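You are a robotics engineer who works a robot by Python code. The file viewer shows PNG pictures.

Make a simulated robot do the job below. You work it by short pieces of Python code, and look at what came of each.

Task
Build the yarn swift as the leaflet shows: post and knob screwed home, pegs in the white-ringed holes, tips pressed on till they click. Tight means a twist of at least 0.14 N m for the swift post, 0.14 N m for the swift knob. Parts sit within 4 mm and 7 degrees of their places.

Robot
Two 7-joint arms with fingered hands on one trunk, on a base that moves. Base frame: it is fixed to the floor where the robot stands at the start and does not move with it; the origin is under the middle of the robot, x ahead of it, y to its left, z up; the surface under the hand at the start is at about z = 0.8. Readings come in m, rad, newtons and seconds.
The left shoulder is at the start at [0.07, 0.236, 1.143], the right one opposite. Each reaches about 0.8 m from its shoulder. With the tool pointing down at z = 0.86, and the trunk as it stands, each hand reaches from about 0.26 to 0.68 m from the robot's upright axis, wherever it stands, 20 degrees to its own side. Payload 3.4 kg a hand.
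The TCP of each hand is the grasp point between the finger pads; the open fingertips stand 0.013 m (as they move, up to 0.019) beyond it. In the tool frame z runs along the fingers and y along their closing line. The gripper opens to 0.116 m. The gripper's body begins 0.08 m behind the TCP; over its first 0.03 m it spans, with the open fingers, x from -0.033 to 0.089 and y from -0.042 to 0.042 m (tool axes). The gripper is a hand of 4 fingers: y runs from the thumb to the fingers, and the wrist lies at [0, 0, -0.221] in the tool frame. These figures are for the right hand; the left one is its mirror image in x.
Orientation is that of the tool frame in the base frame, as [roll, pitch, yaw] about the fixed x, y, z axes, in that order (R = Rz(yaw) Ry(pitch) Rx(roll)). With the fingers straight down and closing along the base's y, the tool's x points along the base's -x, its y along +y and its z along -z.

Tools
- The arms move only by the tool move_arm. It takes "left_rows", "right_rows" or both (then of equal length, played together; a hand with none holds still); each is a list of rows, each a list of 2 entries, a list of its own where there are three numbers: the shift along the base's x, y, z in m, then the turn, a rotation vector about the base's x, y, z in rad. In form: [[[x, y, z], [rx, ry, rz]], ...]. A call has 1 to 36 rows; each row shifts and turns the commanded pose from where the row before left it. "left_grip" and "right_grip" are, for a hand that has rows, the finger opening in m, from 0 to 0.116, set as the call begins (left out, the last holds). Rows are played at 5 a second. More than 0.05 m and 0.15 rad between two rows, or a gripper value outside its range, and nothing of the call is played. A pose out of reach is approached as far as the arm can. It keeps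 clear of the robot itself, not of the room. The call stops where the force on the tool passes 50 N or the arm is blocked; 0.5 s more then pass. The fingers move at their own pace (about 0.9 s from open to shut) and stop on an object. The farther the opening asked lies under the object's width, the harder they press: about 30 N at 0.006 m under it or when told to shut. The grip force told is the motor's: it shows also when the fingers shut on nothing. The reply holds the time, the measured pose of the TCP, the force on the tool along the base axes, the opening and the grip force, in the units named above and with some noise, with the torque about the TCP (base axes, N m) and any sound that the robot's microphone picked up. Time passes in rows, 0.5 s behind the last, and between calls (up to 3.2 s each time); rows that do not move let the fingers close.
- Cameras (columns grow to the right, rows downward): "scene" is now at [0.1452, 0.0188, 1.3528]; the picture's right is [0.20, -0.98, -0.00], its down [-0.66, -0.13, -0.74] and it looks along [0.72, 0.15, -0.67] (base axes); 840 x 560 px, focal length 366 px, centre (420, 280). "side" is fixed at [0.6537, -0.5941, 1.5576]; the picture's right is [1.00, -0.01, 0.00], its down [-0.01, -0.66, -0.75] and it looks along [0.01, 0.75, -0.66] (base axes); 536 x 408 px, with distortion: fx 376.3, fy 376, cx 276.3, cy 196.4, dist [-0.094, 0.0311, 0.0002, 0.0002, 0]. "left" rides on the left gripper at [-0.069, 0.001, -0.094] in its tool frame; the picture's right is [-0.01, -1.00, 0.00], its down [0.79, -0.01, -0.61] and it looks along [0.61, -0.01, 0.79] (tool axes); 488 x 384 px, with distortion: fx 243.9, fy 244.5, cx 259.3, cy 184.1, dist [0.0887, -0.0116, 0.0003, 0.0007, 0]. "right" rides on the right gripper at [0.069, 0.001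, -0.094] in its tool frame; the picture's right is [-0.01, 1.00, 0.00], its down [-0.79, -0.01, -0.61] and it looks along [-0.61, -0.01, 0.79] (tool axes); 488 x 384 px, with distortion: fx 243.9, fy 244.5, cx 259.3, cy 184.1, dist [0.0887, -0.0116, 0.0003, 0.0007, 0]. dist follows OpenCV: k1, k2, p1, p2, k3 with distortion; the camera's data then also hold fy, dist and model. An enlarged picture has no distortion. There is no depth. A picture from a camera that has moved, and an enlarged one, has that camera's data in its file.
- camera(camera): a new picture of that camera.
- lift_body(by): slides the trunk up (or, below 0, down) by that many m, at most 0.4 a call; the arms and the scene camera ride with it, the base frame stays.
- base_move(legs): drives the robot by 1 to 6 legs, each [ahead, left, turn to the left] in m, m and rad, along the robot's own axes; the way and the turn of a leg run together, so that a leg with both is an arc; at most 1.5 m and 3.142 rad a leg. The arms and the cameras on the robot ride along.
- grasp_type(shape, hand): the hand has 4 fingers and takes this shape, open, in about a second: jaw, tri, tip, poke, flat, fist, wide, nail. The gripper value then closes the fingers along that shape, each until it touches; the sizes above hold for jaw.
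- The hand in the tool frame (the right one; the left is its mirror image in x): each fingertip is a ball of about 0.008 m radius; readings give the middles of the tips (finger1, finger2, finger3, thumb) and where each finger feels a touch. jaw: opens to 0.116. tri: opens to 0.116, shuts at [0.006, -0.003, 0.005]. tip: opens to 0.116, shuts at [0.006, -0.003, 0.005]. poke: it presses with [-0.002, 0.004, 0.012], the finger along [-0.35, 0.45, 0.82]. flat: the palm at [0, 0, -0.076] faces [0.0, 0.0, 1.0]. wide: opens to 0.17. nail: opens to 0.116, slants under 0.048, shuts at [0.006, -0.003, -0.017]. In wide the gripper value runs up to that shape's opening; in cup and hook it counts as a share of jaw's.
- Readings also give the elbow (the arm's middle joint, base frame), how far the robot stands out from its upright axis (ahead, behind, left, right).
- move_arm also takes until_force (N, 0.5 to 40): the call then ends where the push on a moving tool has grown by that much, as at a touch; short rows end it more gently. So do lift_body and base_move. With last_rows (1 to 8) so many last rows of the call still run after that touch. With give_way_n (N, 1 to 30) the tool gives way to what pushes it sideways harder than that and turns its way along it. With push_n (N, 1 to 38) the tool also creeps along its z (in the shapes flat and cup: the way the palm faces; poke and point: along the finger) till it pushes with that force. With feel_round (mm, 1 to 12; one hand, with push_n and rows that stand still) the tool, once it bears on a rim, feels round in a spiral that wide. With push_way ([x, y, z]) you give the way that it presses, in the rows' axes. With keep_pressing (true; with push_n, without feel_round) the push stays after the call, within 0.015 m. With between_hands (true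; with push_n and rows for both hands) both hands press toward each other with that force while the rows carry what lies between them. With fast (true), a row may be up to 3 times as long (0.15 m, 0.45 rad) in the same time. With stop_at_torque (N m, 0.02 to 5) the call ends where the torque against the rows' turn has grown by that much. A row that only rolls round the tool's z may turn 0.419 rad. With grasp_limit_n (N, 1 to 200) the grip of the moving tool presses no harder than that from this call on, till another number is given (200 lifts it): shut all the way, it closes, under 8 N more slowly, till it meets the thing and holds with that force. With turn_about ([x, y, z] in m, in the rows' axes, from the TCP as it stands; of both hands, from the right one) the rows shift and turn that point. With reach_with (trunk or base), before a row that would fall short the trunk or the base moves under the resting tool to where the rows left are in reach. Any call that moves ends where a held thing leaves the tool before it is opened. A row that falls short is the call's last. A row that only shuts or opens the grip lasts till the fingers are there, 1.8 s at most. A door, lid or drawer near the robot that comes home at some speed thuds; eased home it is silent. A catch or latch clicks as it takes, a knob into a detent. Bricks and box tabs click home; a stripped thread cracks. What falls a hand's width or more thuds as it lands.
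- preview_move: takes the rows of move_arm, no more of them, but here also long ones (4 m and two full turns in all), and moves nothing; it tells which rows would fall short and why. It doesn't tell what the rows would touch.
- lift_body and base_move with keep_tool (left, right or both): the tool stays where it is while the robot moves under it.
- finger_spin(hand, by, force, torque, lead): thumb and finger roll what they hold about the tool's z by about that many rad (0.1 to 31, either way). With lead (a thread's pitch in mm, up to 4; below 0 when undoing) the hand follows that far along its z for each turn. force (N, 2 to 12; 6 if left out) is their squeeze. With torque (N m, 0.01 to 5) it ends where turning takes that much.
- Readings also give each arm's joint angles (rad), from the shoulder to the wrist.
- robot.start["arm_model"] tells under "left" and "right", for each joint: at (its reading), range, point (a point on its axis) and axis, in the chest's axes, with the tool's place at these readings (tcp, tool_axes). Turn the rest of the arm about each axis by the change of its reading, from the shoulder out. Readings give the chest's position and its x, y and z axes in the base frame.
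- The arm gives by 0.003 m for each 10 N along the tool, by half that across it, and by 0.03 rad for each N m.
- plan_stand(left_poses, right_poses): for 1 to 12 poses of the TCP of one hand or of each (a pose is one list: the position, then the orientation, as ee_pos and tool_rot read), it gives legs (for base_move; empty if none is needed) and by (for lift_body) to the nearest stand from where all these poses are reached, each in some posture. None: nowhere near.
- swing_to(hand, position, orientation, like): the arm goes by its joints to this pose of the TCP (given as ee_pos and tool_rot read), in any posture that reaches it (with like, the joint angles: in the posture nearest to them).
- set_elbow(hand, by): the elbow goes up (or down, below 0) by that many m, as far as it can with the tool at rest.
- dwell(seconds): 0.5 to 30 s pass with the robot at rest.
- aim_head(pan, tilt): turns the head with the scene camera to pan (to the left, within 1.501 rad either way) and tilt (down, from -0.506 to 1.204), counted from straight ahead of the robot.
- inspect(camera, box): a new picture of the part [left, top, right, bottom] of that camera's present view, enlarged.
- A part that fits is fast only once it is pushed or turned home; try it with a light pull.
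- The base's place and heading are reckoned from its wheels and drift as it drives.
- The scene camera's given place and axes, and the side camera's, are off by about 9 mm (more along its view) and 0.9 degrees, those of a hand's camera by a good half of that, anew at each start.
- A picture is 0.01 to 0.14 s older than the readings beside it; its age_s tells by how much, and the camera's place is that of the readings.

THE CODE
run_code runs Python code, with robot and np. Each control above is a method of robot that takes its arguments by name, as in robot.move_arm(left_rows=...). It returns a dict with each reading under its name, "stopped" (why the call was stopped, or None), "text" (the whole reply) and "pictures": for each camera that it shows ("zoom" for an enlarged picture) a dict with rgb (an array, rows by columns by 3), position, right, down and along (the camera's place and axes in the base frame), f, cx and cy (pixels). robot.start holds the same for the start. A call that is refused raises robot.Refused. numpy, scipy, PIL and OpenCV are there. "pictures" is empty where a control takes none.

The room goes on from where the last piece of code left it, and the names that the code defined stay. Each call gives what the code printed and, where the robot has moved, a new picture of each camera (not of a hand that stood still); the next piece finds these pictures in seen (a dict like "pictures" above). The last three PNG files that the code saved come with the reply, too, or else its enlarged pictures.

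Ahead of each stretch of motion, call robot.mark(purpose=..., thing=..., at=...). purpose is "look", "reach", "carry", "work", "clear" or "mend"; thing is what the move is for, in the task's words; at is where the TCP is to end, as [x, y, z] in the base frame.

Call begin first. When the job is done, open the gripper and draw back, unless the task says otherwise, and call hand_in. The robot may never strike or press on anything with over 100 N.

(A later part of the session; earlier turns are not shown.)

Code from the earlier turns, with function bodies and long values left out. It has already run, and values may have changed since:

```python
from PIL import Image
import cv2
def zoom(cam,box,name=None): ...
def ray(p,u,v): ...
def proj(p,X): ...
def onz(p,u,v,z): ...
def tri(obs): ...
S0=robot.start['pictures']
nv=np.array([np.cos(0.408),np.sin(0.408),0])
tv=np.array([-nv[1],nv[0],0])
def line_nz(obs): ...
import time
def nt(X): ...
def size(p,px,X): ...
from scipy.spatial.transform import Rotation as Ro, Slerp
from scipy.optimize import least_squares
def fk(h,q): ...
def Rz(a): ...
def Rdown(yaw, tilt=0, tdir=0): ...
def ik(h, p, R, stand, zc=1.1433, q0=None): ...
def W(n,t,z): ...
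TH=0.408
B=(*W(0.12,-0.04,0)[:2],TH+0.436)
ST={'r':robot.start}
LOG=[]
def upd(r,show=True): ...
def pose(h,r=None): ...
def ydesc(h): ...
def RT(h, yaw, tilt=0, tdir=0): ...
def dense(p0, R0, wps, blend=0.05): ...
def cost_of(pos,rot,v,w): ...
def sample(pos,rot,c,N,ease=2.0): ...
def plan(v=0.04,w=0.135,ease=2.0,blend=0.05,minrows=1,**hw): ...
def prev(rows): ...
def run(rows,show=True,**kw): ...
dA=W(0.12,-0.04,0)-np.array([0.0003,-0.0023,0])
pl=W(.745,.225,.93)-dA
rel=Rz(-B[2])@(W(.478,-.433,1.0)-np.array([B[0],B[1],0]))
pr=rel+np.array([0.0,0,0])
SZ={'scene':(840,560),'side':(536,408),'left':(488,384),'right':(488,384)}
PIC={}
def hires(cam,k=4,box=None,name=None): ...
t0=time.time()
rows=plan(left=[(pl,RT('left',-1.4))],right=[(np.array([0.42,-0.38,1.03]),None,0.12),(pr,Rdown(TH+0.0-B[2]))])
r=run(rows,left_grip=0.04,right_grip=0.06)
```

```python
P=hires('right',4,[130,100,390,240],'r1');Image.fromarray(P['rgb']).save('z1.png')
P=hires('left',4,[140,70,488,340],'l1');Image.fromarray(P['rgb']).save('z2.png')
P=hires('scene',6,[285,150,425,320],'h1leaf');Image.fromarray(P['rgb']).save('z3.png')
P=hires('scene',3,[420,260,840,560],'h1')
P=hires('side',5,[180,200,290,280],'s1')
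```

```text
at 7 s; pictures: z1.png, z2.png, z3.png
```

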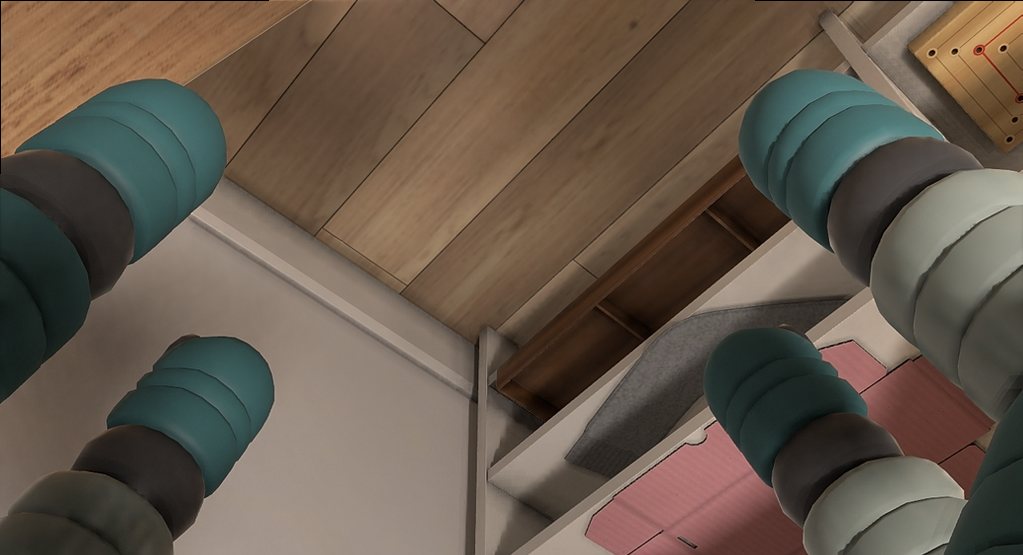

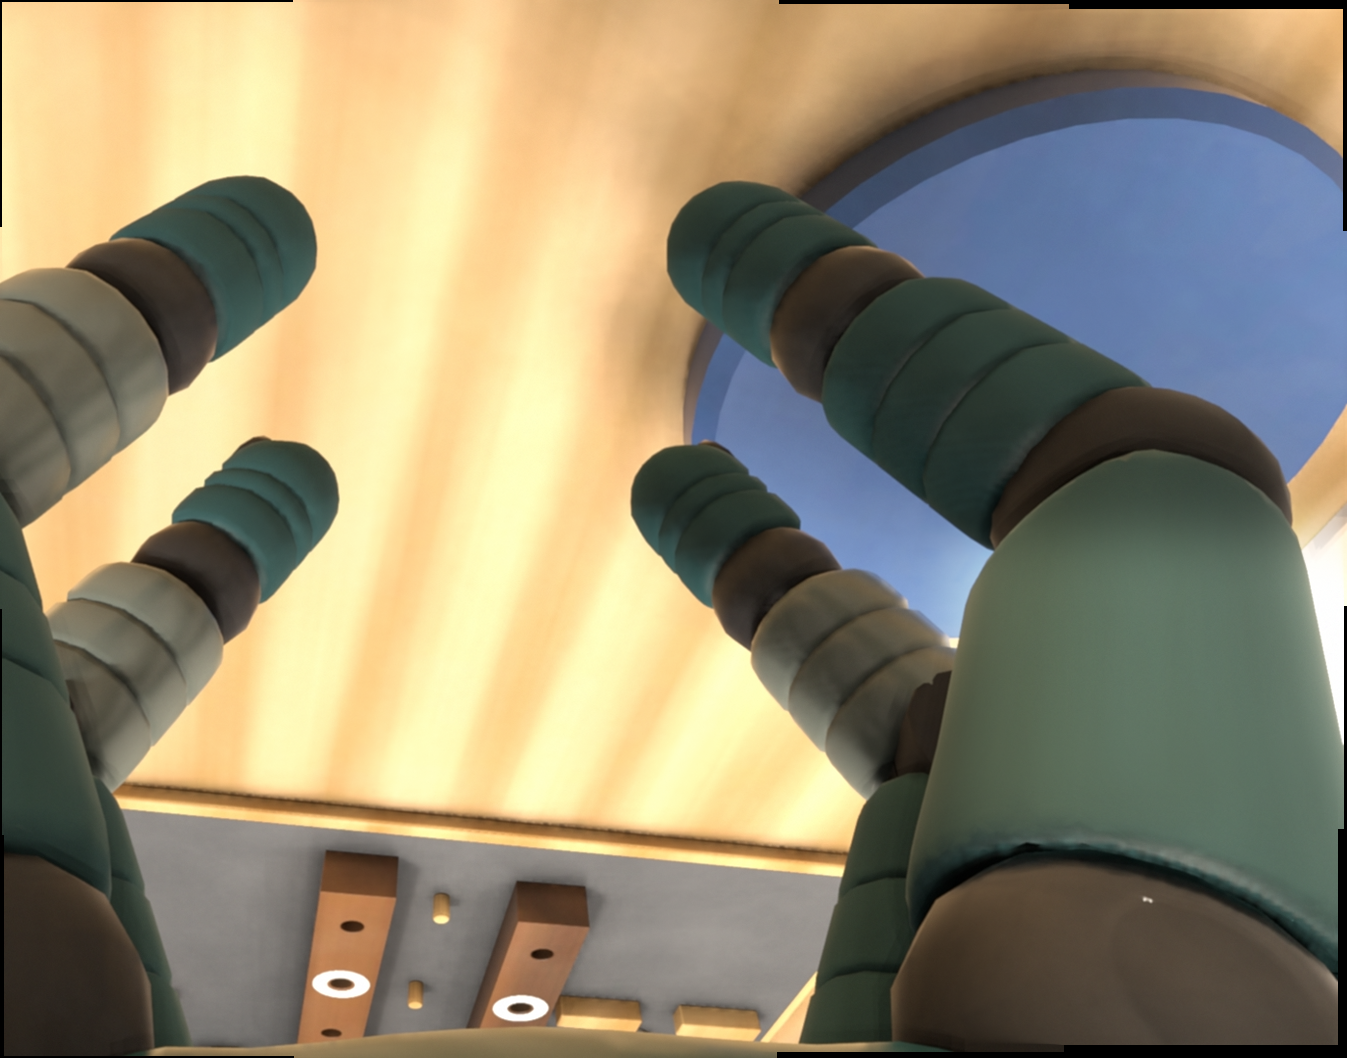

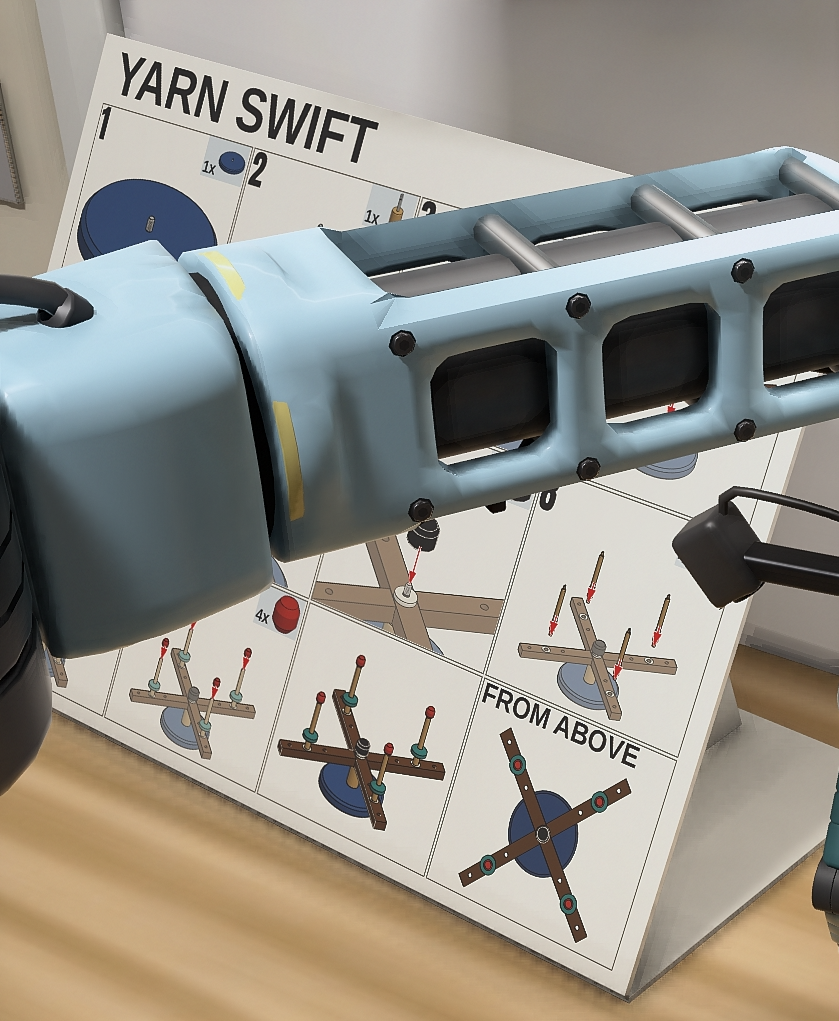

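```python
from scipy import ndimage as ndi
def mask_of(im,kind):
    im=im.astype(float);r,g,b=im[...,0],im[...,1],im[...,2];v=im.mean(-1)
    if kind=='dark':
        s=ndi.gaussian_filter(v,0.7);c=s[s.shape[0]//2-2:s.shape[0]//2+3,s.shape[1]//2-2:s.shape[1]//2+3].min();return s<(c+np.median(s))/2
    if kind=='white':
        mn=im.min(-1);return mn>(np.percentile(mn,97)+np.percentile(mn,15))/2
    if kind=='red': return (r>1.9*g)&(r>1.9*b)&(r>50)
    if kind=='teal': return (g>r*1.25)&(b>r*1.2)
    if kind=='wood': return (r>b*1.45)&(r>70)
def blob(P,u,v,kind,R=25,full=False):
    u0,v0=max(int(u-R),0),max(int(v-R),0);im=P['rgb'][v0:int(v+R)+1,u0:int(u+R)+1]
    m=ndi.binary_fill_holes(ndi.binary_opening(mask_of(im,kind)));lab,n=ndi.label(m)
    l=lab[int(v-v0),int(u-u0)]
    if l==0:
        if n==0: return None
        cs=np.array(ndi.center_of_mass(m,lab,range(1,n+1)));l=1+np.argmin(np.hypot(cs[:,0]-(v-v0),cs[:,1]-(u-u0)))
    m=(lab==l).astype(np.uint8);c=max(cv2.findContours(m,cv2.RETR_EXTERNAL,cv2.CHAIN_APPROX_NONE)[0],key=len)
    hull=cv2.convexHull(c);M=cv2.moments(hull)
    if full: return c[:,0,:]+[u0,v0]
    return np.array([M['m10']/M['m00']+u0,M['m01']/M['m00']+v0])
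OBS={}  # (pic,feature)->uv
def add(pic,name,u,v,kind=None,R=25):
    uv=np.array([u,v],float) if kind is None else blob(PIC[pic],u,v,kind,R)
    if uv is None or np.hypot(uv[0]-u,uv[1]-v)>max(4,R*0.35): print('check',pic,name,uv,(u,v));return
    OBS[(pic,name)]=uv
# U = upper (near) arm, L = lower (far) arm; holes 1..7 from left to right
for n,u,v,k,R in [('U1',577,560,'dark',16),('U2',611,616,'white',32),('U3',649,676,'dark',16),('U4',732,809,'dark',17),('U5',828,963,'dark',18),('U6',882,1049,'white',38),('U7',940,1142,'dark',20),
 ('L1',712,530,'dark',16),('L2',752,583,'white',32),('L5',998,913,'dark',18),('L7',1125,1083,'dark',20),('wfar',914,638,'white',36),
 ('tip1',496,750,'red',32),('tip2',517,830,'red',32),('tip3',532,1016,'red',36),('tip4',1268,1062,'red',36),
 ('pinA',472,890,None,0),('pinB',602,1166,None,0),('pinC',681,1334,None,0),('pinD',639,556,None,0),('pinE',698.5,646.5,None,0),
 ('d1',622,819,None,0),('d2',691,941.5,None,0),('d3',769.5,1080,None,0),('d4',858.5,1239,None,0),('post',542,1141,None,0),('stud',618,243,None,0),
 ('peg1',791,600.5,None,0),('peg2',876,716,None,0),('peg3',972,847,None,0),('peg4',1083,999,None,0)]: add('s0',n,u,v,k,R)
for n,u,v,k,R in [('U2',1367,471,'white',50),('U4',960,619,'dark',20),('U5',728,703,'dark',19),('U6',623,742,'white',38),('U7',522,778,'dark',18),('L5',770,840,'dark',16),('L7',584,902,'dark',16),
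 ('wnear',1315,102,'white',72),('tip1',1172,299,'red',52),('tip2',1006,342,'red',48),('tip3',696,382,'red',45),('tip4',611,973,'red',32),
 ('pinA',917.5,279,None,0),('pinB',496,471,None,0),('pinC',317.5,551,None,0),('d1',976.5,495,None,0),('d2',771,575,None,0),('d3',586,648.5,None,0),('d4',418,714,None,0),('post',369.5,510,None,0),
 ('peg2',906,941,None,0),('peg3',692,1001,None,0),('peg4',500.5,1056,None,0)]: add('r0',n,u,v,k,R)
for n,u,v,k,R in [('U1',590,447,'dark',16),('U3',794,528,'dark',18),('U4',1029,621,'dark',20),('L3',810,422,'dark',16),('wfar',825,367,'white',38),('wnear',703,731,'white',48),('tip1',809,699,'red',42),('tip2',951,781,'red',45),
 ('pinD',598,412,None,0),('pinE',753,471,None,0),('d1',1007,700,None,0),('d2',1234,796,None,0),('stud',220.5,140.5,None,0),('peg1',1103,405,None,0)]: add('h0',n,u,v,k,R)
for n,u,v,k,R in [('U1',352,926,'dark',18),('U2',341,984,'white',36),('L1',542,954,'dark',17),('L2',520,1008,'white',36)]: add('l1',n,u,v,k,R)
for nm in ('r0','r1','l1'):
    P=PIC[nm];h=P['cam'];p,R=pose(h,P['read']);print(nm,R.T@(P['position']-p),R.T@P['along'],R.T@P['right'])
P=S0['right'];p,R=pose('right',robot.start);print(R.T@(P['position']-p),R.T@P['along'],R.T@P['right'],P['position'],PIC['r0']['position'])
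P=S0['left'];p,R=pose('left',robot.start);print(R.T@(P['position']-p),R.T@P['along'],R.T@P['right'])
Image.fromarray(PIC['h1']['rgb']).save('z1.png');Image.fromarray(PIC['s1']['rgb']).save('z2.png')
```

```text
r0 [ 0.0695  0.0006 -0.0944] [-0.6054 -0.0064  0.7959] [-0.0082  0.9999  0.0017]
r1 [ 0.0683  0.0004 -0.0957] [-0.6068 -0.0063  0.7949] [-0.0086  1.      0.0012]
l1 [-0.0687  0.0013 -0.0917] [ 0.6062 -0.0085  0.7953] [-0.0117 -0.9999 -0.0017]
[ 0.0697  0.0006 -0.0944] [-0.6063 -0.006   0.7952] [-0.0082  0.9999  0.0013] [ 0.4794 -0.1493  1.1599] [ 0.4792 -0.1492  1.1597]
[-0.0691 -0.0007 -0.0936] [ 0.6074 -0.0058  0.7944] [-0.0072 -0.9999 -0.0016]
at 7 s; pictures: z1.png, z2.png
```

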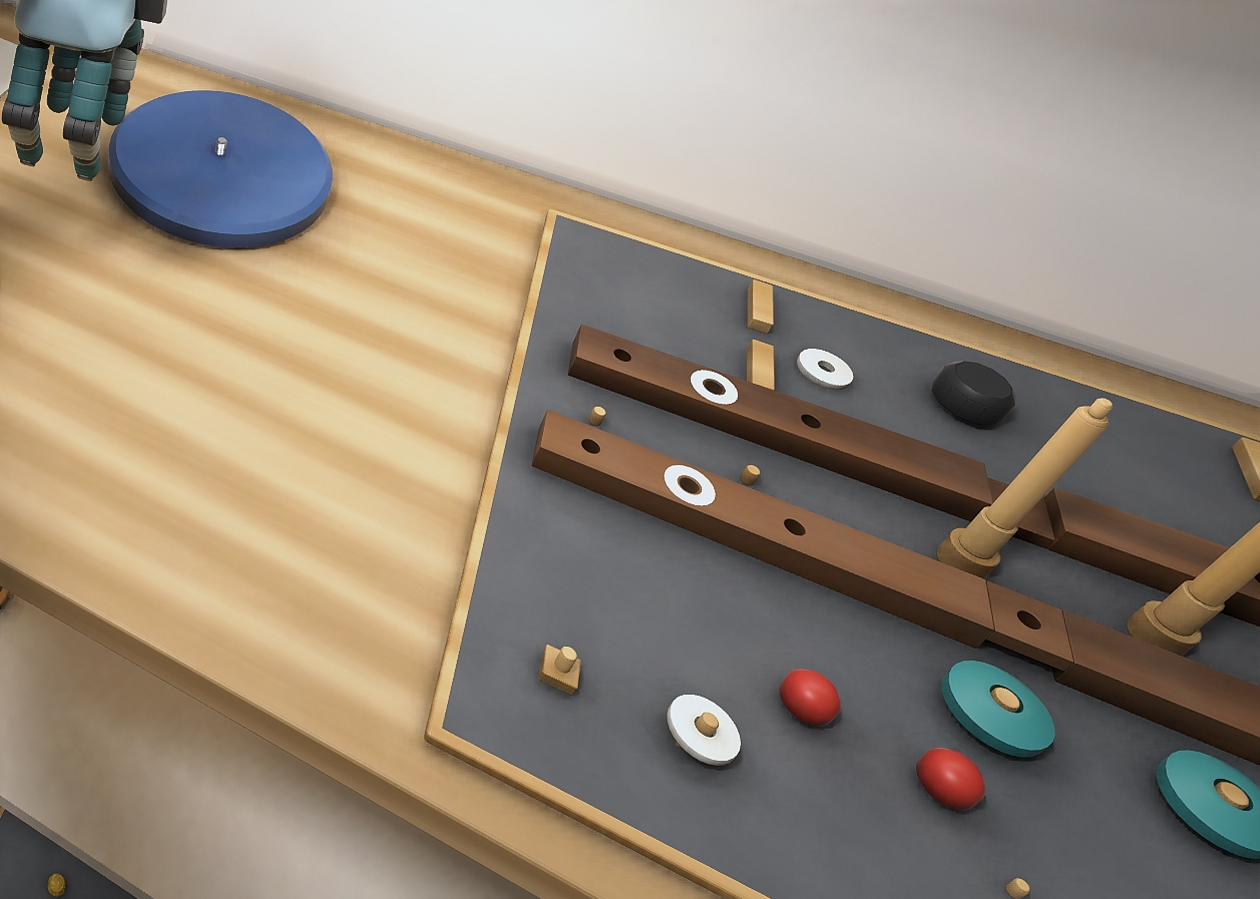

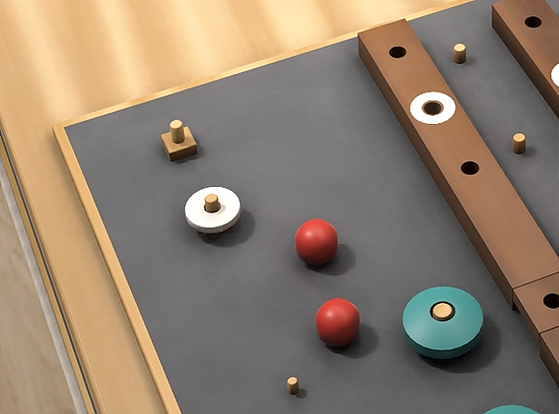

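```python
for i in range(3):
    c=robot.camera(camera='right');print(c.keys());print(c['text']);print({k:v for k,v in c['pictures']['right'].items() if k in('position','along','right','age_s')})
```

```text
dict_keys(['stopped', 'text', 'taken', 'pictures'])
taken
{'position': array([ 0.0961, -0.4764,  1.0937]), 'right': array([ 0.4297,  0.903 , -0.0008]), 'along': array([ 0.5469, -0.2611, -0.7955]), 'age_s': 0.038}
dict_keys(['stopped', 'text', 'taken', 'pictures'])
taken
{'position': array([ 0.0961, -0.4764,  1.0937]), 'right': array([ 0.4297,  0.903 , -0.0008]), 'along': array([ 0.5469, -0.2611, -0.7955]), 'age_s': 0.038}
dict_keys(['stopped', 'text', 'taken', 'pictures'])
taken
{'position': array([ 0.0961, -0.4764,  1.0937]), 'right': array([ 0.4297,  0.903 , -0.0008]), 'along': array([ 0.5469, -0.2611, -0.7955]), 'age_s': 0.038}
at 7 s; pictures: none, as the robot has not moved
```

```python
def camR(P): 
    M=np.stack([P['right'],P['down'],P['along']],1);U,_,Vt=np.linalg.svd(M);return U@Vt
def mk(al,ri):
    al=np.array(al)/np.linalg.norm(al);ri=np.array(ri)-al*(al@ri);ri/=np.linalg.norm(ri);return np.stack([ri,np.cross(al,ri),al],1)
MNT={'right':(np.array([0.0694,0.0006,-0.0942]),mk([-0.6062,-0.0062,0.7953],[-0.0083,0.9999,0.0014])),
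     'left':(np.array([-0.0692,0.0006,-0.0940]),mk([0.6066,-0.0066,0.795],[-0.0088,-0.9999,-0.0015]))}
def tcp_of(P):
    t,Rm=MNT[P['cam']];R=camR(P)@Rm.T;return np.array(P['position'])-R@t,R
def tipsnom(h,gap):
    s=1 if h=='right' else -1;y=gap/2+0.008
    return np.array([[s*.019,y,.005],[-s*.019,y,.005],[-s*.019,-y,.005],[s*.019,-y,.005]])
TIPOBS=[]
def tip_edges(pic,gap,show=None):
    P=PIC[pic];h=P['cam'];p,R=tcp_of(P);im=P['rgb'].astype(np.float32)
    te=ndi.gaussian_filter(((im[...,1]+im[...,2])/2-im[...,0])/(im.sum(-1)/3+15),1.0)
    out=P['rgb'].copy();res=[]
    for i,c in enumerate(tipsnom(h,gap)):
        X=p+R@c;uv=proj(P,X);rad=0.008*P['f']/((X-P['position'])@P['along'])
        side=np.sign(uv[0]-proj(P,p)[0]);pts=[]
        for a in np.radians(np.arange(-20,91 if i in(0,3) else 66,5)):
            d=np.array([-side*np.cos(a),-np.sin(a)]);s=np.arange(rad*0.4,rad*1.9,0.5)
            vals=ndi.map_coordinates(te,[uv[1]+d[1]*s,uv[0]+d[0]*s],order=1)
            g=-np.gradient(vals);j=np.argmax(g)
            if g[j]>0.01: pts.append(uv+d*s[j])
        pts=np.array(pts);res.append((pic,i,c,pts))
        for q in pts: cv2.circle(out,tuple(int(round(x)) for x in q),2,(255,0,0),-1)
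        cv2.circle(out,tuple(int(round(x)) for x in uv),int(rad),(255,255,0),1)
    if show: Image.fromarray(out).save(show)
    return res
TIPOBS+=tip_edges('r1',0.060,'z1.png');TIPOBS+=tip_edges('l1',0.040,'z2.png')
for n,u,v,k,R in [('U1',591,446,'dark',16),('U2',690,485,'white',36),('U3',794,527,'dark',18),('U4',1029,620,'dark',20),('L1',622,355,'dark',16),('L2',714,387,'white',34),('L3',811,421,'dark',16),('wfar',825,367,'white',38),('wnear',704,730,'white',48),('tip1',810,698,'red',42),('tip2',951,779,'red',45),
 ('pinD',599,411,None,0),('pinE',753.5,470,None,0),('d1',1007.5,698,None,0),('d2',1234,794,None,0),('stud',222,140,None,0),('peg1',1103,404,None,0),('pinW',568,654,None,0)]: add('h1',n,u,v,k,R)
for n,u,v,k,R in [('wnear',213,209,'white',38),('pinW',176.5,124.5,None,0),('U1',397,52,'dark',16),('U3',470,168,'dark',16)]: add('s1',n,u,v,k,R)
```

```text
at 7 s; pictures: z1.png, z2.png
```

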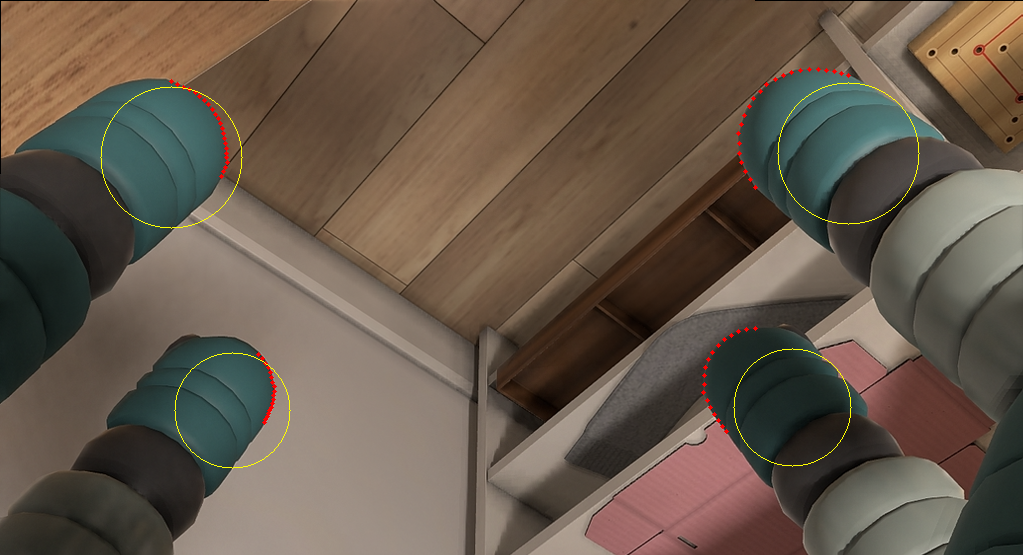

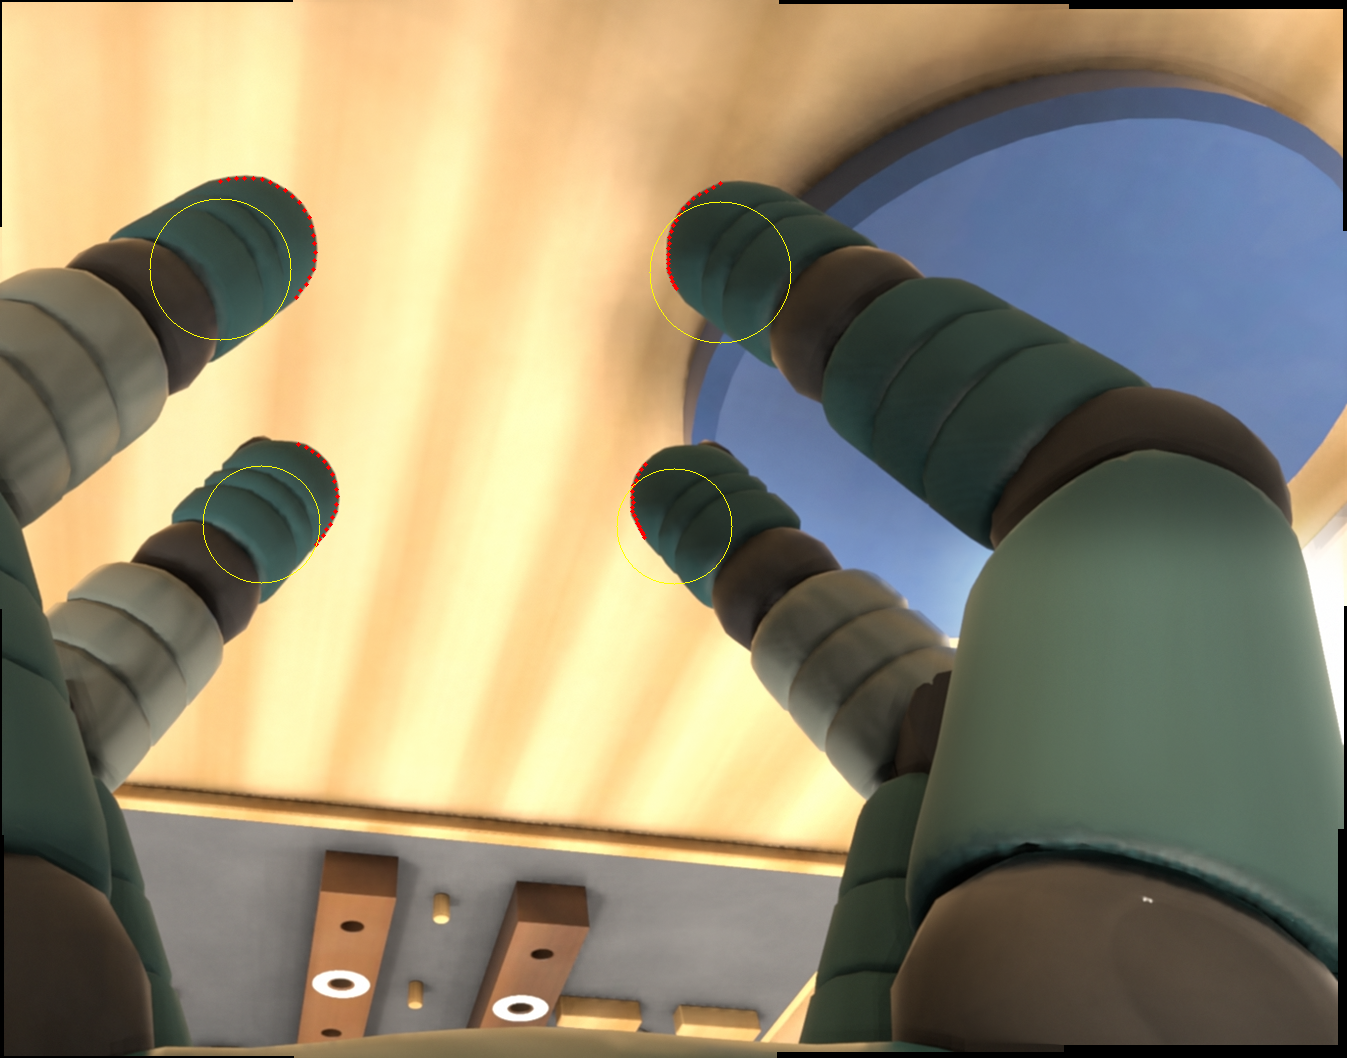

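```python
CAMS=['scene','side','left','right']
CAL={'mount':{c:np.zeros(6) for c in CAMS},'odo':{0:np.zeros(3)},'pts':{},'pic':{},'tip':np.array([0.008,0.0])}
def odoT(s,cal=None):
    o=(cal or CAL)['odo'].get(s,np.zeros(3));return Rz(o[2]),np.array([o[0],o[1],0])
def campose(P,cal=None,world=True):
    cal=cal or CAL;m=cal['mount'][P['cam']];R=camR(P);o=np.array(P['position'])+R@m[:3];R=R@Ro.from_rotvec(m[3:]).as_matrix()
    if P['cam']!='side' and world:
        Ra,ta=odoT(P['stand'],cal);o=Ra@o+ta;R=Ra@R
    return o,R
EXTRA=[]  # functions cal-> residuals
def BA(verbose=True,sig=0.8):
    from collections import Counter
    cnt=Counter(n for (_,n) in OBS);names=sorted(n for n in cnt if cnt[n]>1)
    obs=[(pc,n,uv) for (pc,n),uv in OBS.items() if n in names]
    pics=sorted({pc for pc,_,_ in obs});stands=sorted({PIC[pc]['stand'] for pc in pics if PIC[pc]['cam']!='side'}-{0})
    for n in names:
        if n not in CAL['pts']: CAL['pts'][n]=tri([(PIC[pc],*uv) for pc,m,uv in obs if m==n])[0]
    def unpack(x):
        c={'mount':{cm:x[6*i:6*i+6] for i,cm in enumerate(CAMS)},'tip':x[24:26],'odo':{0:np.zeros(3)}};k=26
        for s in stands: c['odo'][s]=x[k:k+3];k+=3
        c['pic']={}
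        for pc in pics: c['pic'][pc]=x[k:k+3];k+=3
        c['pts']={n:x[k+3*i:k+3*i+3] for i,n in enumerate(names)};return c
    x0=np.concatenate([CAL['mount'][c] for c in CAMS]+[CAL['tip']]+[CAL['odo'].get(s,np.zeros(3)) for s in stands]+[CAL['pic'].get(pc,np.zeros(3)) for pc in pics]+[CAL['pts'][n] for n in names])
    by={pc:([n for q,n,_ in obs if q==pc],np.array([uv for q,_,uv in obs if q==pc])) for pc in pics}
    tp=[]
    for pic,i,cc,pts in TIPOBS:
        P=PIC[pic];d=np.c_[(pts-[P['cx'],P['cy']])/P['f'],np.ones(len(pts))];tp.append((P['cam'],cc,d/np.linalg.norm(d,axis=1)[:,None]))
    def f(x,parts=False):
        c=unpack(x);r=[];det={}
        for pc in pics:
            P=PIC[pc];o,R=campose(P,c);R=R@Ro.from_rotvec(c['pic'][pc]).as_matrix();X=(np.array([c['pts'][n] for n in by[pc][0]])-o)@R
            e=X[:,:2]/X[:,2:]*P['f']+[P['cx'],P['cy']]-by[pc][1];det[pc]=e
            r.append((e/np.maximum(sig,0.00015*P['f']/X[:,2:])).ravel());r.append(c['pic'][pc]/(1e-4 if P['cam']=='side' else 4e-4))
        te=[]
        for cm,cc,d in tp:
            t,Rm=MNT[cm];m=c['mount'][cm];o=t+Rm@m[:3];R=Rm@Ro.from_rotvec(m[3:]).as_matrix();X=(cc+[0,0,c['tip'][1]]-o)@R
            e=np.linalg.norm(np.cross(d,X),axis=1)-c['tip'][0];te.append(e);r.append(e/0.0002/np.sqrt(len(e)/3))
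        for cm in CAMS:
            s=1 if cm in('scene','side') else 0.55
            r.append(c['mount'][cm]/(s*np.array([.005,.005,.008,.009,.009,.009])))
        r.append((c['tip']-[0.008,0])/[0.001,0.001])
        for s in stands: r.append(c['odo'][s]/[.02,.02,.03])
        for fn in EXTRA: r.append(np.atleast_1d(fn(c)))
        if parts: return det,te
        return np.concatenate(r)
    s=least_squares(f,x0,loss='soft_l1',f_scale=2,x_scale=0.001)
    CAL.update(unpack(s.x));det,te=f(s.x,True)
    cov=np.linalg.inv(s.jac.T@s.jac);sg=unpack(np.sqrt(np.diag(cov)));CAL['sig']=sg
    if verbose:
        for cm in CAMS: print(cm,CAL['mount'][cm]*1000,'+-',np.round(sg['mount'][cm]*1000,1))
        print('tip',CAL['tip'],'rms',[round(float(np.sqrt(np.mean(e**2)))*1000,2) for e in te]);print('odo',CAL['odo'])
        for pc in pics:
            e=np.linalg.norm(det[pc],axis=1);print(pc,len(e),'rms',round(float(np.sqrt(np.mean(e**2))),2),'worst',by[pc][0][int(np.argmax(e))],round(float(e.max()),1))
def flatU(c):
    z=[c['pts'][n][2] for n in ('U1','U2','U3','U4','U5','U6','U7','L1','L2','L3','L5','L7') if n in c['pts']];return (np.array(z)-np.mean(z))/0.0003
EXTRA.append(flatU)
BA()
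for n,X in CAL['pts'].items(): print(n,nt(X),np.round(CAL['sig']['pts'][n]*1000,1))
```

```text
scene [-0.135   3.9877 -2.3141 -9.0577  8.8073 -0.4469] +- [2.6 2.7 2.3 2.9 4.1 2.7]
side [ 0.2404 -4.0925 -4.8031 -3.436  -4.3155  2.0543] +- [2.1 1.9 2.1 2.2 2.2 2.6]
left [-2.3795  2.3458 -2.5137 -3.6492 -0.1164 -1.9846] +- [0.4 0.7 0.9 3.1 3.3 2.3]
right [ 1.7422  2.2239 -4.4538  0.0449 11.1434  8.977 ] +- [0.4 0.7 0.9 2.5 2.9 1.7]
tip [0.0076 0.0007] rms [0.19, 0.18, 0.08, 0.14, 0.11, 0.18, 0.11, 0.09]
odo {0: array([0., 0., 0.])}
h0 14 rms 0.16 worst wfar 0.2
h1 18 rms 0.22 worst d2 0.4
l1 4 rms 0.24 worst U1 0.4
r0 23 rms 0.26 worst U4 0.6
s0 31 rms 0.27 worst peg2 0.8
s1 4 rms 0.31 worst U1 0.5
L1 [ 0.7145 -0.075   0.8266] [0.9 1.1 1.6]
L2 [ 0.7161 -0.1252  0.8267] [1.  1.  1.6]
L3 [ 0.7175 -0.1749  0.8266] [1.2 1.  1.6]
L5 [ 0.7237 -0.3755  0.8266] [1.2 1.  1.6]
L7 [ 0.7269 -0.4754  0.8266] [1.3 1.1 1.6]
U1 [ 0.6332 -0.0664  0.8265] [0.8 1.  1.5]
U2 [ 0.6339 -0.1166  0.8267] [0.8 1.  1.6]
U3 [ 0.6345 -0.1666  0.8266] [0.8 0.9 1.6]
U4 [ 0.636  -0.2668  0.8266] [0.8 0.8 1.6]
U5 [ 0.6372 -0.3669  0.8267] [1.  0.8 1.6]
U6 [ 0.6381 -0.417   0.8267] [1.  0.9 1.6]
U7 [ 0.6386 -0.4669  0.8266] [1.1 1.  1.6]
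d1 [ 0.5828 -0.2515  0.8284] [0.8 0.8 1.5]
d2 [ 0.5839 -0.3314  0.8282] [0.8 0.8 1.6]
d3 [ 0.5853 -0.4113  0.828 ] [1.  0.8 1.6]
d4 [ 0.5862 -0.4913  0.8278] [1.1 1.  1.5]
peg1 [ 0.6728 -0.2493  0.9413] [0.9 0.8 1.5]
peg2 [ 0.6742 -0.3299  0.942 ] [1.1 0.7 1.5]
peg3 [ 0.6752 -0.4099  0.9417] [1.1 0.7 1.5]
peg4 [ 0.6765 -0.4901  0.9415] [1.2 0.9 1.4]
pinA [ 0.503  -0.2524  0.8156] [0.7 0.8 1.8]
pinB [ 0.5051 -0.4127  0.8165] [0.9 0.8 1.6]
pinC [ 0.5061 -0.4924  0.8164] [1.  1.  1.5]
pinD [ 0.6707 -0.0694  0.8175] [1.  1.1 1.7]
pinE [ 0.6716 -0.15    0.8177] [0.9 1.  1.7]
pinW [ 0.5004 -0.072   0.8277] [0.8 1.  1.6]
post [ 0.4733 -0.4337  0.893 ] [0.7 0.7 1.4]
stud [0.7768 0.2123 0.8338] [1.4 2.  2. ]
tip1 [ 0.5433 -0.1754  0.8195] [0.7 0.8 1.5]
tip2 [ 0.5348 -0.2294  0.8197] [0.7 0.8 1.5]
tip3 [ 0.5036 -0.3324  0.8197] [0.8 0.7 1.7]
tip4 [ 0.795  -0.4887  0.8189] [1.5 1.2 1.8]
wfar [ 0.7851 -0.1891  0.8129] [1.2 1.1 1.8]
wnear [ 0.5007 -0.1322  0.8217] [0.7 0.9 1.5]
at 7 s; pictures: none, as the robot has not moved
```

```python
def fresh(h):
    P=robot.camera(camera=h)['pictures'][h];P=dict(P,cam=h);return tcp_of(P)
def pose(h,r=None):
    if r is None: return fresh(h)
    return np.array(r[h+'_ee_pos'],float),Ro.from_euler('xyz',r[h+'_tool_rot']).as_matrix()
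def ydesc(h,r=None):
    p,R=pose(h,r or ST['r']); c=-R[:,0] if h=='right' else R[:,0]
    return np.array([(np.arctan2(c[1],c[0])-TH+np.pi)%(2*np.pi)-np.pi,R[:,2]@nv,R[:,2]@tv])
robot.mark(purpose="reach",thing="swift base",at=W(.745,.225,.93).tolist())
r=upd(robot.base_move(legs=[[0.1257,0.0136,0.0]]));print(r['robot x, y, heading'],r['chest position'])
ST['stand']=1
print(nt(fresh('left')[0]))
P=hires('left',4,[140,40,400,300],'l2');Image.fromarray(P['rgb']).save('z1.png')
P=hires('scene',3,[420,260,840,560],'h2');Image.fromarray(P['rgb']).save('z2.png')
```

```text
t 8.8 stopped: None
  left ntz [0.743  0.2259 0.9298] ytilt [-1.401 -0.007  0.002] F [0.8, 0.1, -0.1] M [0.0, 0.01, -0.02] gap 0.0392 grip 0.1 q [ 1.64  1.33 -1.63  1.44 -1.56  1.59  0.69]
  right ntz [ 0.0641 -0.5647  0.9974] ytilt [-0.844 -0.001  0.002] F [0.1, -0.6, -0.1] M [0.04, 0.03, -0.04] gap 0.0593 grip 0.0 q [ 1.52  2.49 -1.27  2.28 -1.36  1.74  1.82]
[0.125, 0.0161, -0.003] [0.1269, 0.0143, 1.1425]
[0.7448 0.2258 0.9298]
at 9 s; pictures: scene, right, left, side, z1.png, z2.png
```

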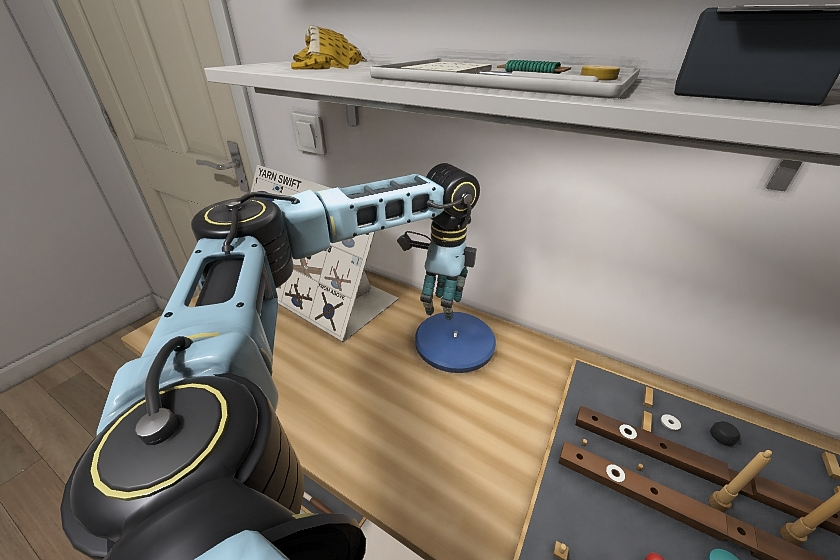

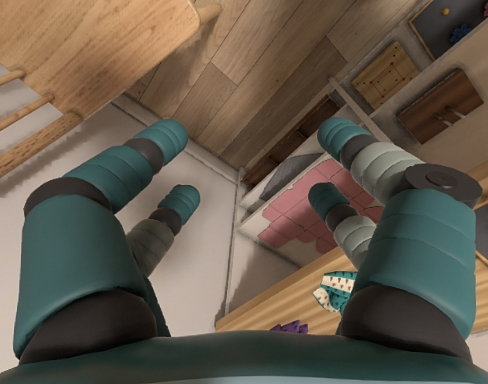

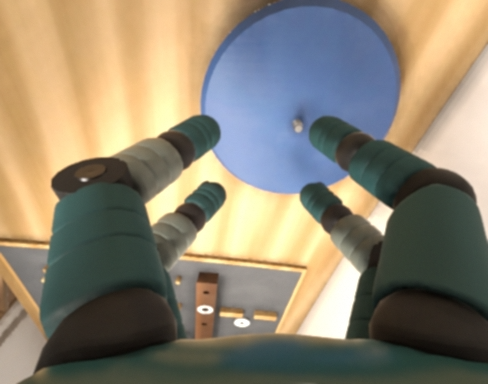

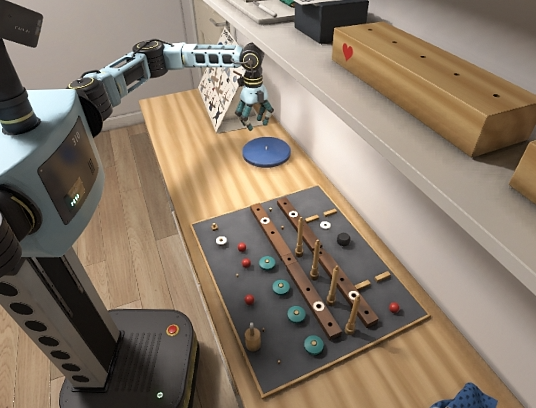

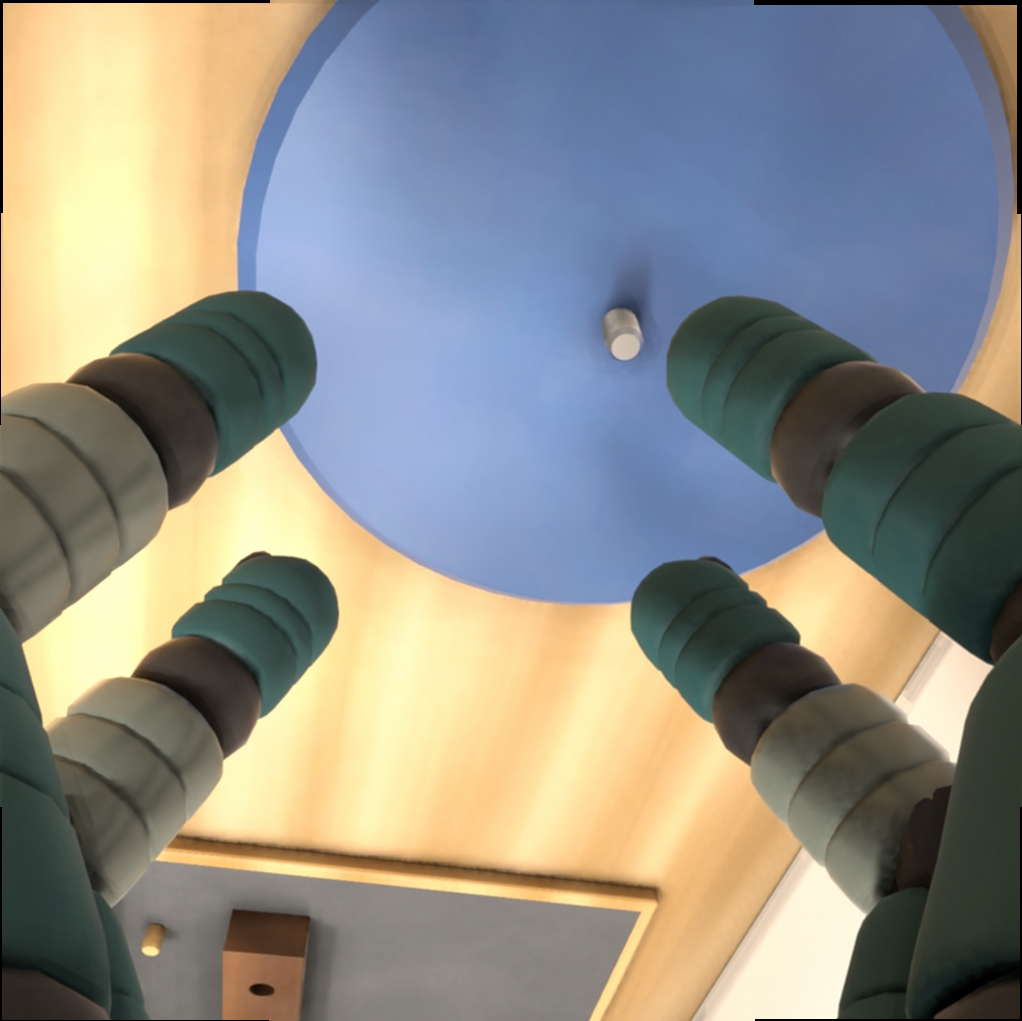

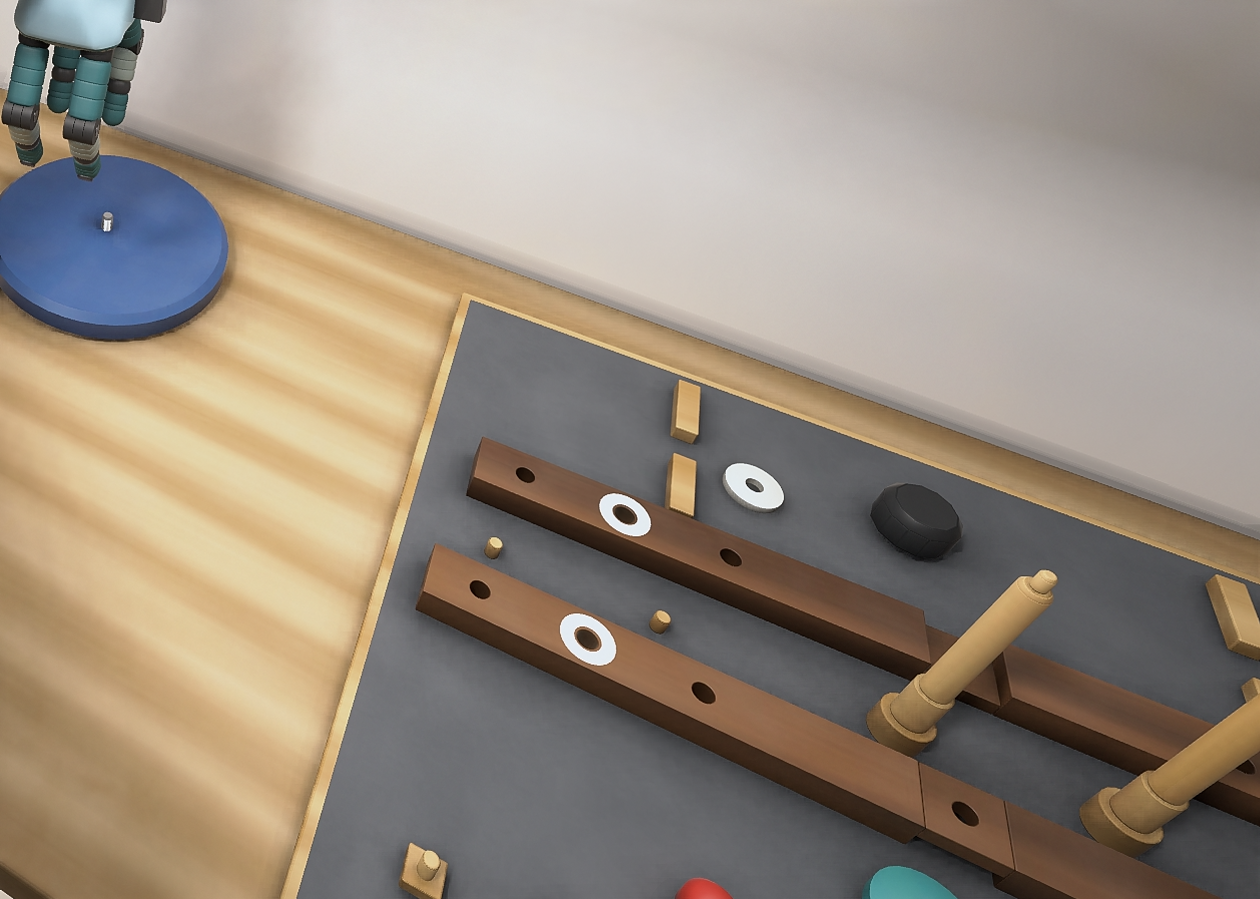

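```python
for n,u,v,k,R in [('stud',625,345,None,0),('L1',262,989,'dark',20),('pinD',150.5,949,None,0)]: add('l2',n,u,v,k,R)
for n,u,v,k,R in [('U1',480,589,'dark',18),('U2',588,639,'white',38),('U3',703,692,'dark',20),('U4',965,813,'dark',22),('L1',525,474,'dark',17),('L2',625,514,'white',36),('L3',731,557,'dark',18),('wfar',754,486,'white',42),
 ('pinD',495,543,None,0),('pinE',662.5,617,None,0),('stud',107,215,None,0),('peg1',1046,577,None,0),('pinW',429.5,858,None,0)]: add('h2',n,u,v,k,R)
add('l2','studfoot',620.5,323);add('h2','studfoot',107.5,229);add('h1','studfoot',221.5,153.5);add('s0','studfoot',618.5,258.5)
BA()
def cal(P,name=None):
    # corrected picture, in the present odometry frame
    if isinstance(P,str): name=P;P=PIC[P]
    o,R=campose(P)
    if name in CAL['pic']: R=R@Ro.from_rotvec(CAL['pic'][name]).as_matrix()
    Ra,ta=odoT(ST['stand']);o=Ra.T@(o-ta);R=Ra.T@R
    return dict(P,position=o,right=R[:,0],down=R[:,1],along=R[:,2])
def pt(n):
    Ra,ta=odoT(ST['stand']);return Ra.T@(CAL['pts'][n]-ta)
print(nt(pt('stud')),nt(pt('studfoot')),nt(pt('U4')))
P=cal('l2');zt=pt('studfoot')[2]
for uv in [(256,270),(998,200),(580,602)]: print(np.linalg.norm((onz(P,*uv,zt)-pt('stud'))[:2]))
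for uv in [(238,240),(1013,190)]: print(np.linalg.norm((onz(P,*uv,zt-0.004)-pt('stud'))[:2]))
print('stud dia',size(P,38,pt('stud')))
```

```text
scene [ 0.3662  5.5089 -1.7377 -5.9788 10.7373 -0.9164] +- [2.2 2.  1.7 2.4 3.1 2. ]
side [-1.696  -3.7161 -4.5315 -2.6825 -1.7166  1.5862] +- [1.9 1.8 1.9 2.  1.7 2.3]
left [-2.7851  2.0312 -2.4919 -6.5611  2.9065  0.1601] +- [0.4 0.7 0.9 2.6 2.7 2. ]
right [ 1.7803  1.9773 -4.4763 -2.2635 10.7434 10.5237] +- [0.4 0.7 0.8 2.4 2.7 1.3]
tip [0.0076 0.0006] rms [0.19, 0.17, 0.11, 0.16, 0.1, 0.19, 0.1, 0.1]
odo {0: array([0., 0., 0.]), 1: array([ 0.0004, -0.0015,  0.001 ])}
h0 14 rms 0.26 worst stud 0.4
h1 19 rms 0.4 worst studfoot 1.0
h2 14 rms 0.43 worst stud 1.0
l1 4 rms 0.53 worst U1 0.8
l2 4 rms 0.5 worst L1 0.8
r0 23 rms 0.25 worst peg2 0.5
s0 32 rms 0.32 worst studfoot 0.8
s1 4 rms 0.23 worst U1 0.3
[0.778  0.2118 0.8352] [0.7787 0.2112 0.8222] [ 0.6363 -0.2664  0.8276]
0.07967641879163571
0.08006198391273744
0.08129236104423056
0.084381096003691
0.08463631311692528
stud dia 0.008032509628799317
at 9 s; pictures: none, as the robot has not moved
```

```python
stud=(pt('stud')+pt('studfoot'))/2;stud[:2]=pt('stud')[:2]
RL=RT('left',-1.4)
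def tcp_for(X,R,off): return np.array(X)-R@np.array(off)
g=tcp_for([stud[0],stud[1],0.8310],RL,[-0.019,0,0.005])
robot.mark(purpose="reach",thing="swift base",at=g.tolist())
rows=plan(v=0.03,left=[(g+[0,0,0.04],RL,0.03),(g+[0,0,0.008],RL)])
r=run(rows,'left',left_grip=0.024)
p,R=pose('left');print(nt(p),nt(g),Ro.from_matrix(R@RL.T).as_rotvec())
P=hires('left',4,[190,90,330,230],'l3')
def draw(P,pts,name,rad=3,circ=(),scale=1):
    im=P['rgb'].copy()
    for X in pts:
        u,v=proj(P,X);cv2.drawMarker(im,(int(round(u)),int(round(v))),(255,0,255),cv2.MARKER_CROSS,9,1)
    for c in circ:
        X,rr=c[0],c[1];Rc=c[2] if len(c)>2 else np.eye(3)
        a=np.linspace(0,2*np.pi,90);uv=proj(P,np.array(X)+rr*np.c_[np.cos(a),np.sin(a),0*a]@Rc.T)
        cv2.polylines(im,[np.round(uv*16).astype(np.int32)],True,(0,255,0),1,cv2.LINE_AA,4)
    if scale!=1: im=cv2.resize(im,None,fx=scale,fy=scale,interpolation=cv2.INTER_CUBIC)
    Image.fromarray(im).save(name)
draw(cal('l3'),[pt('stud')],'z1.png',circ=[(pt('stud'),0.004),(pt('studfoot'),0.004)])
```

```text
t 10.5 stopped: None
  >> left joints allow a turn about the tool's z of: [3.665, -2.269]
  left ntz [0.78   0.1934 0.8444] ytilt [-1.402  0.002 -0.001] F [0.8, 0.0, 0.3] M [0.04, 0.01, 0.01] gap 0.0249 grip 0.1 q [ 1.47  1.12 -1.67  1.2  -1.55  1.37  0.66]
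[0.7804 0.193  0.8441] [0.7812 0.1931 0.836 ] [-0.0002 -0.0025 -0.0008]
at 11 s; pictures: scene, left, side, z1.png
```

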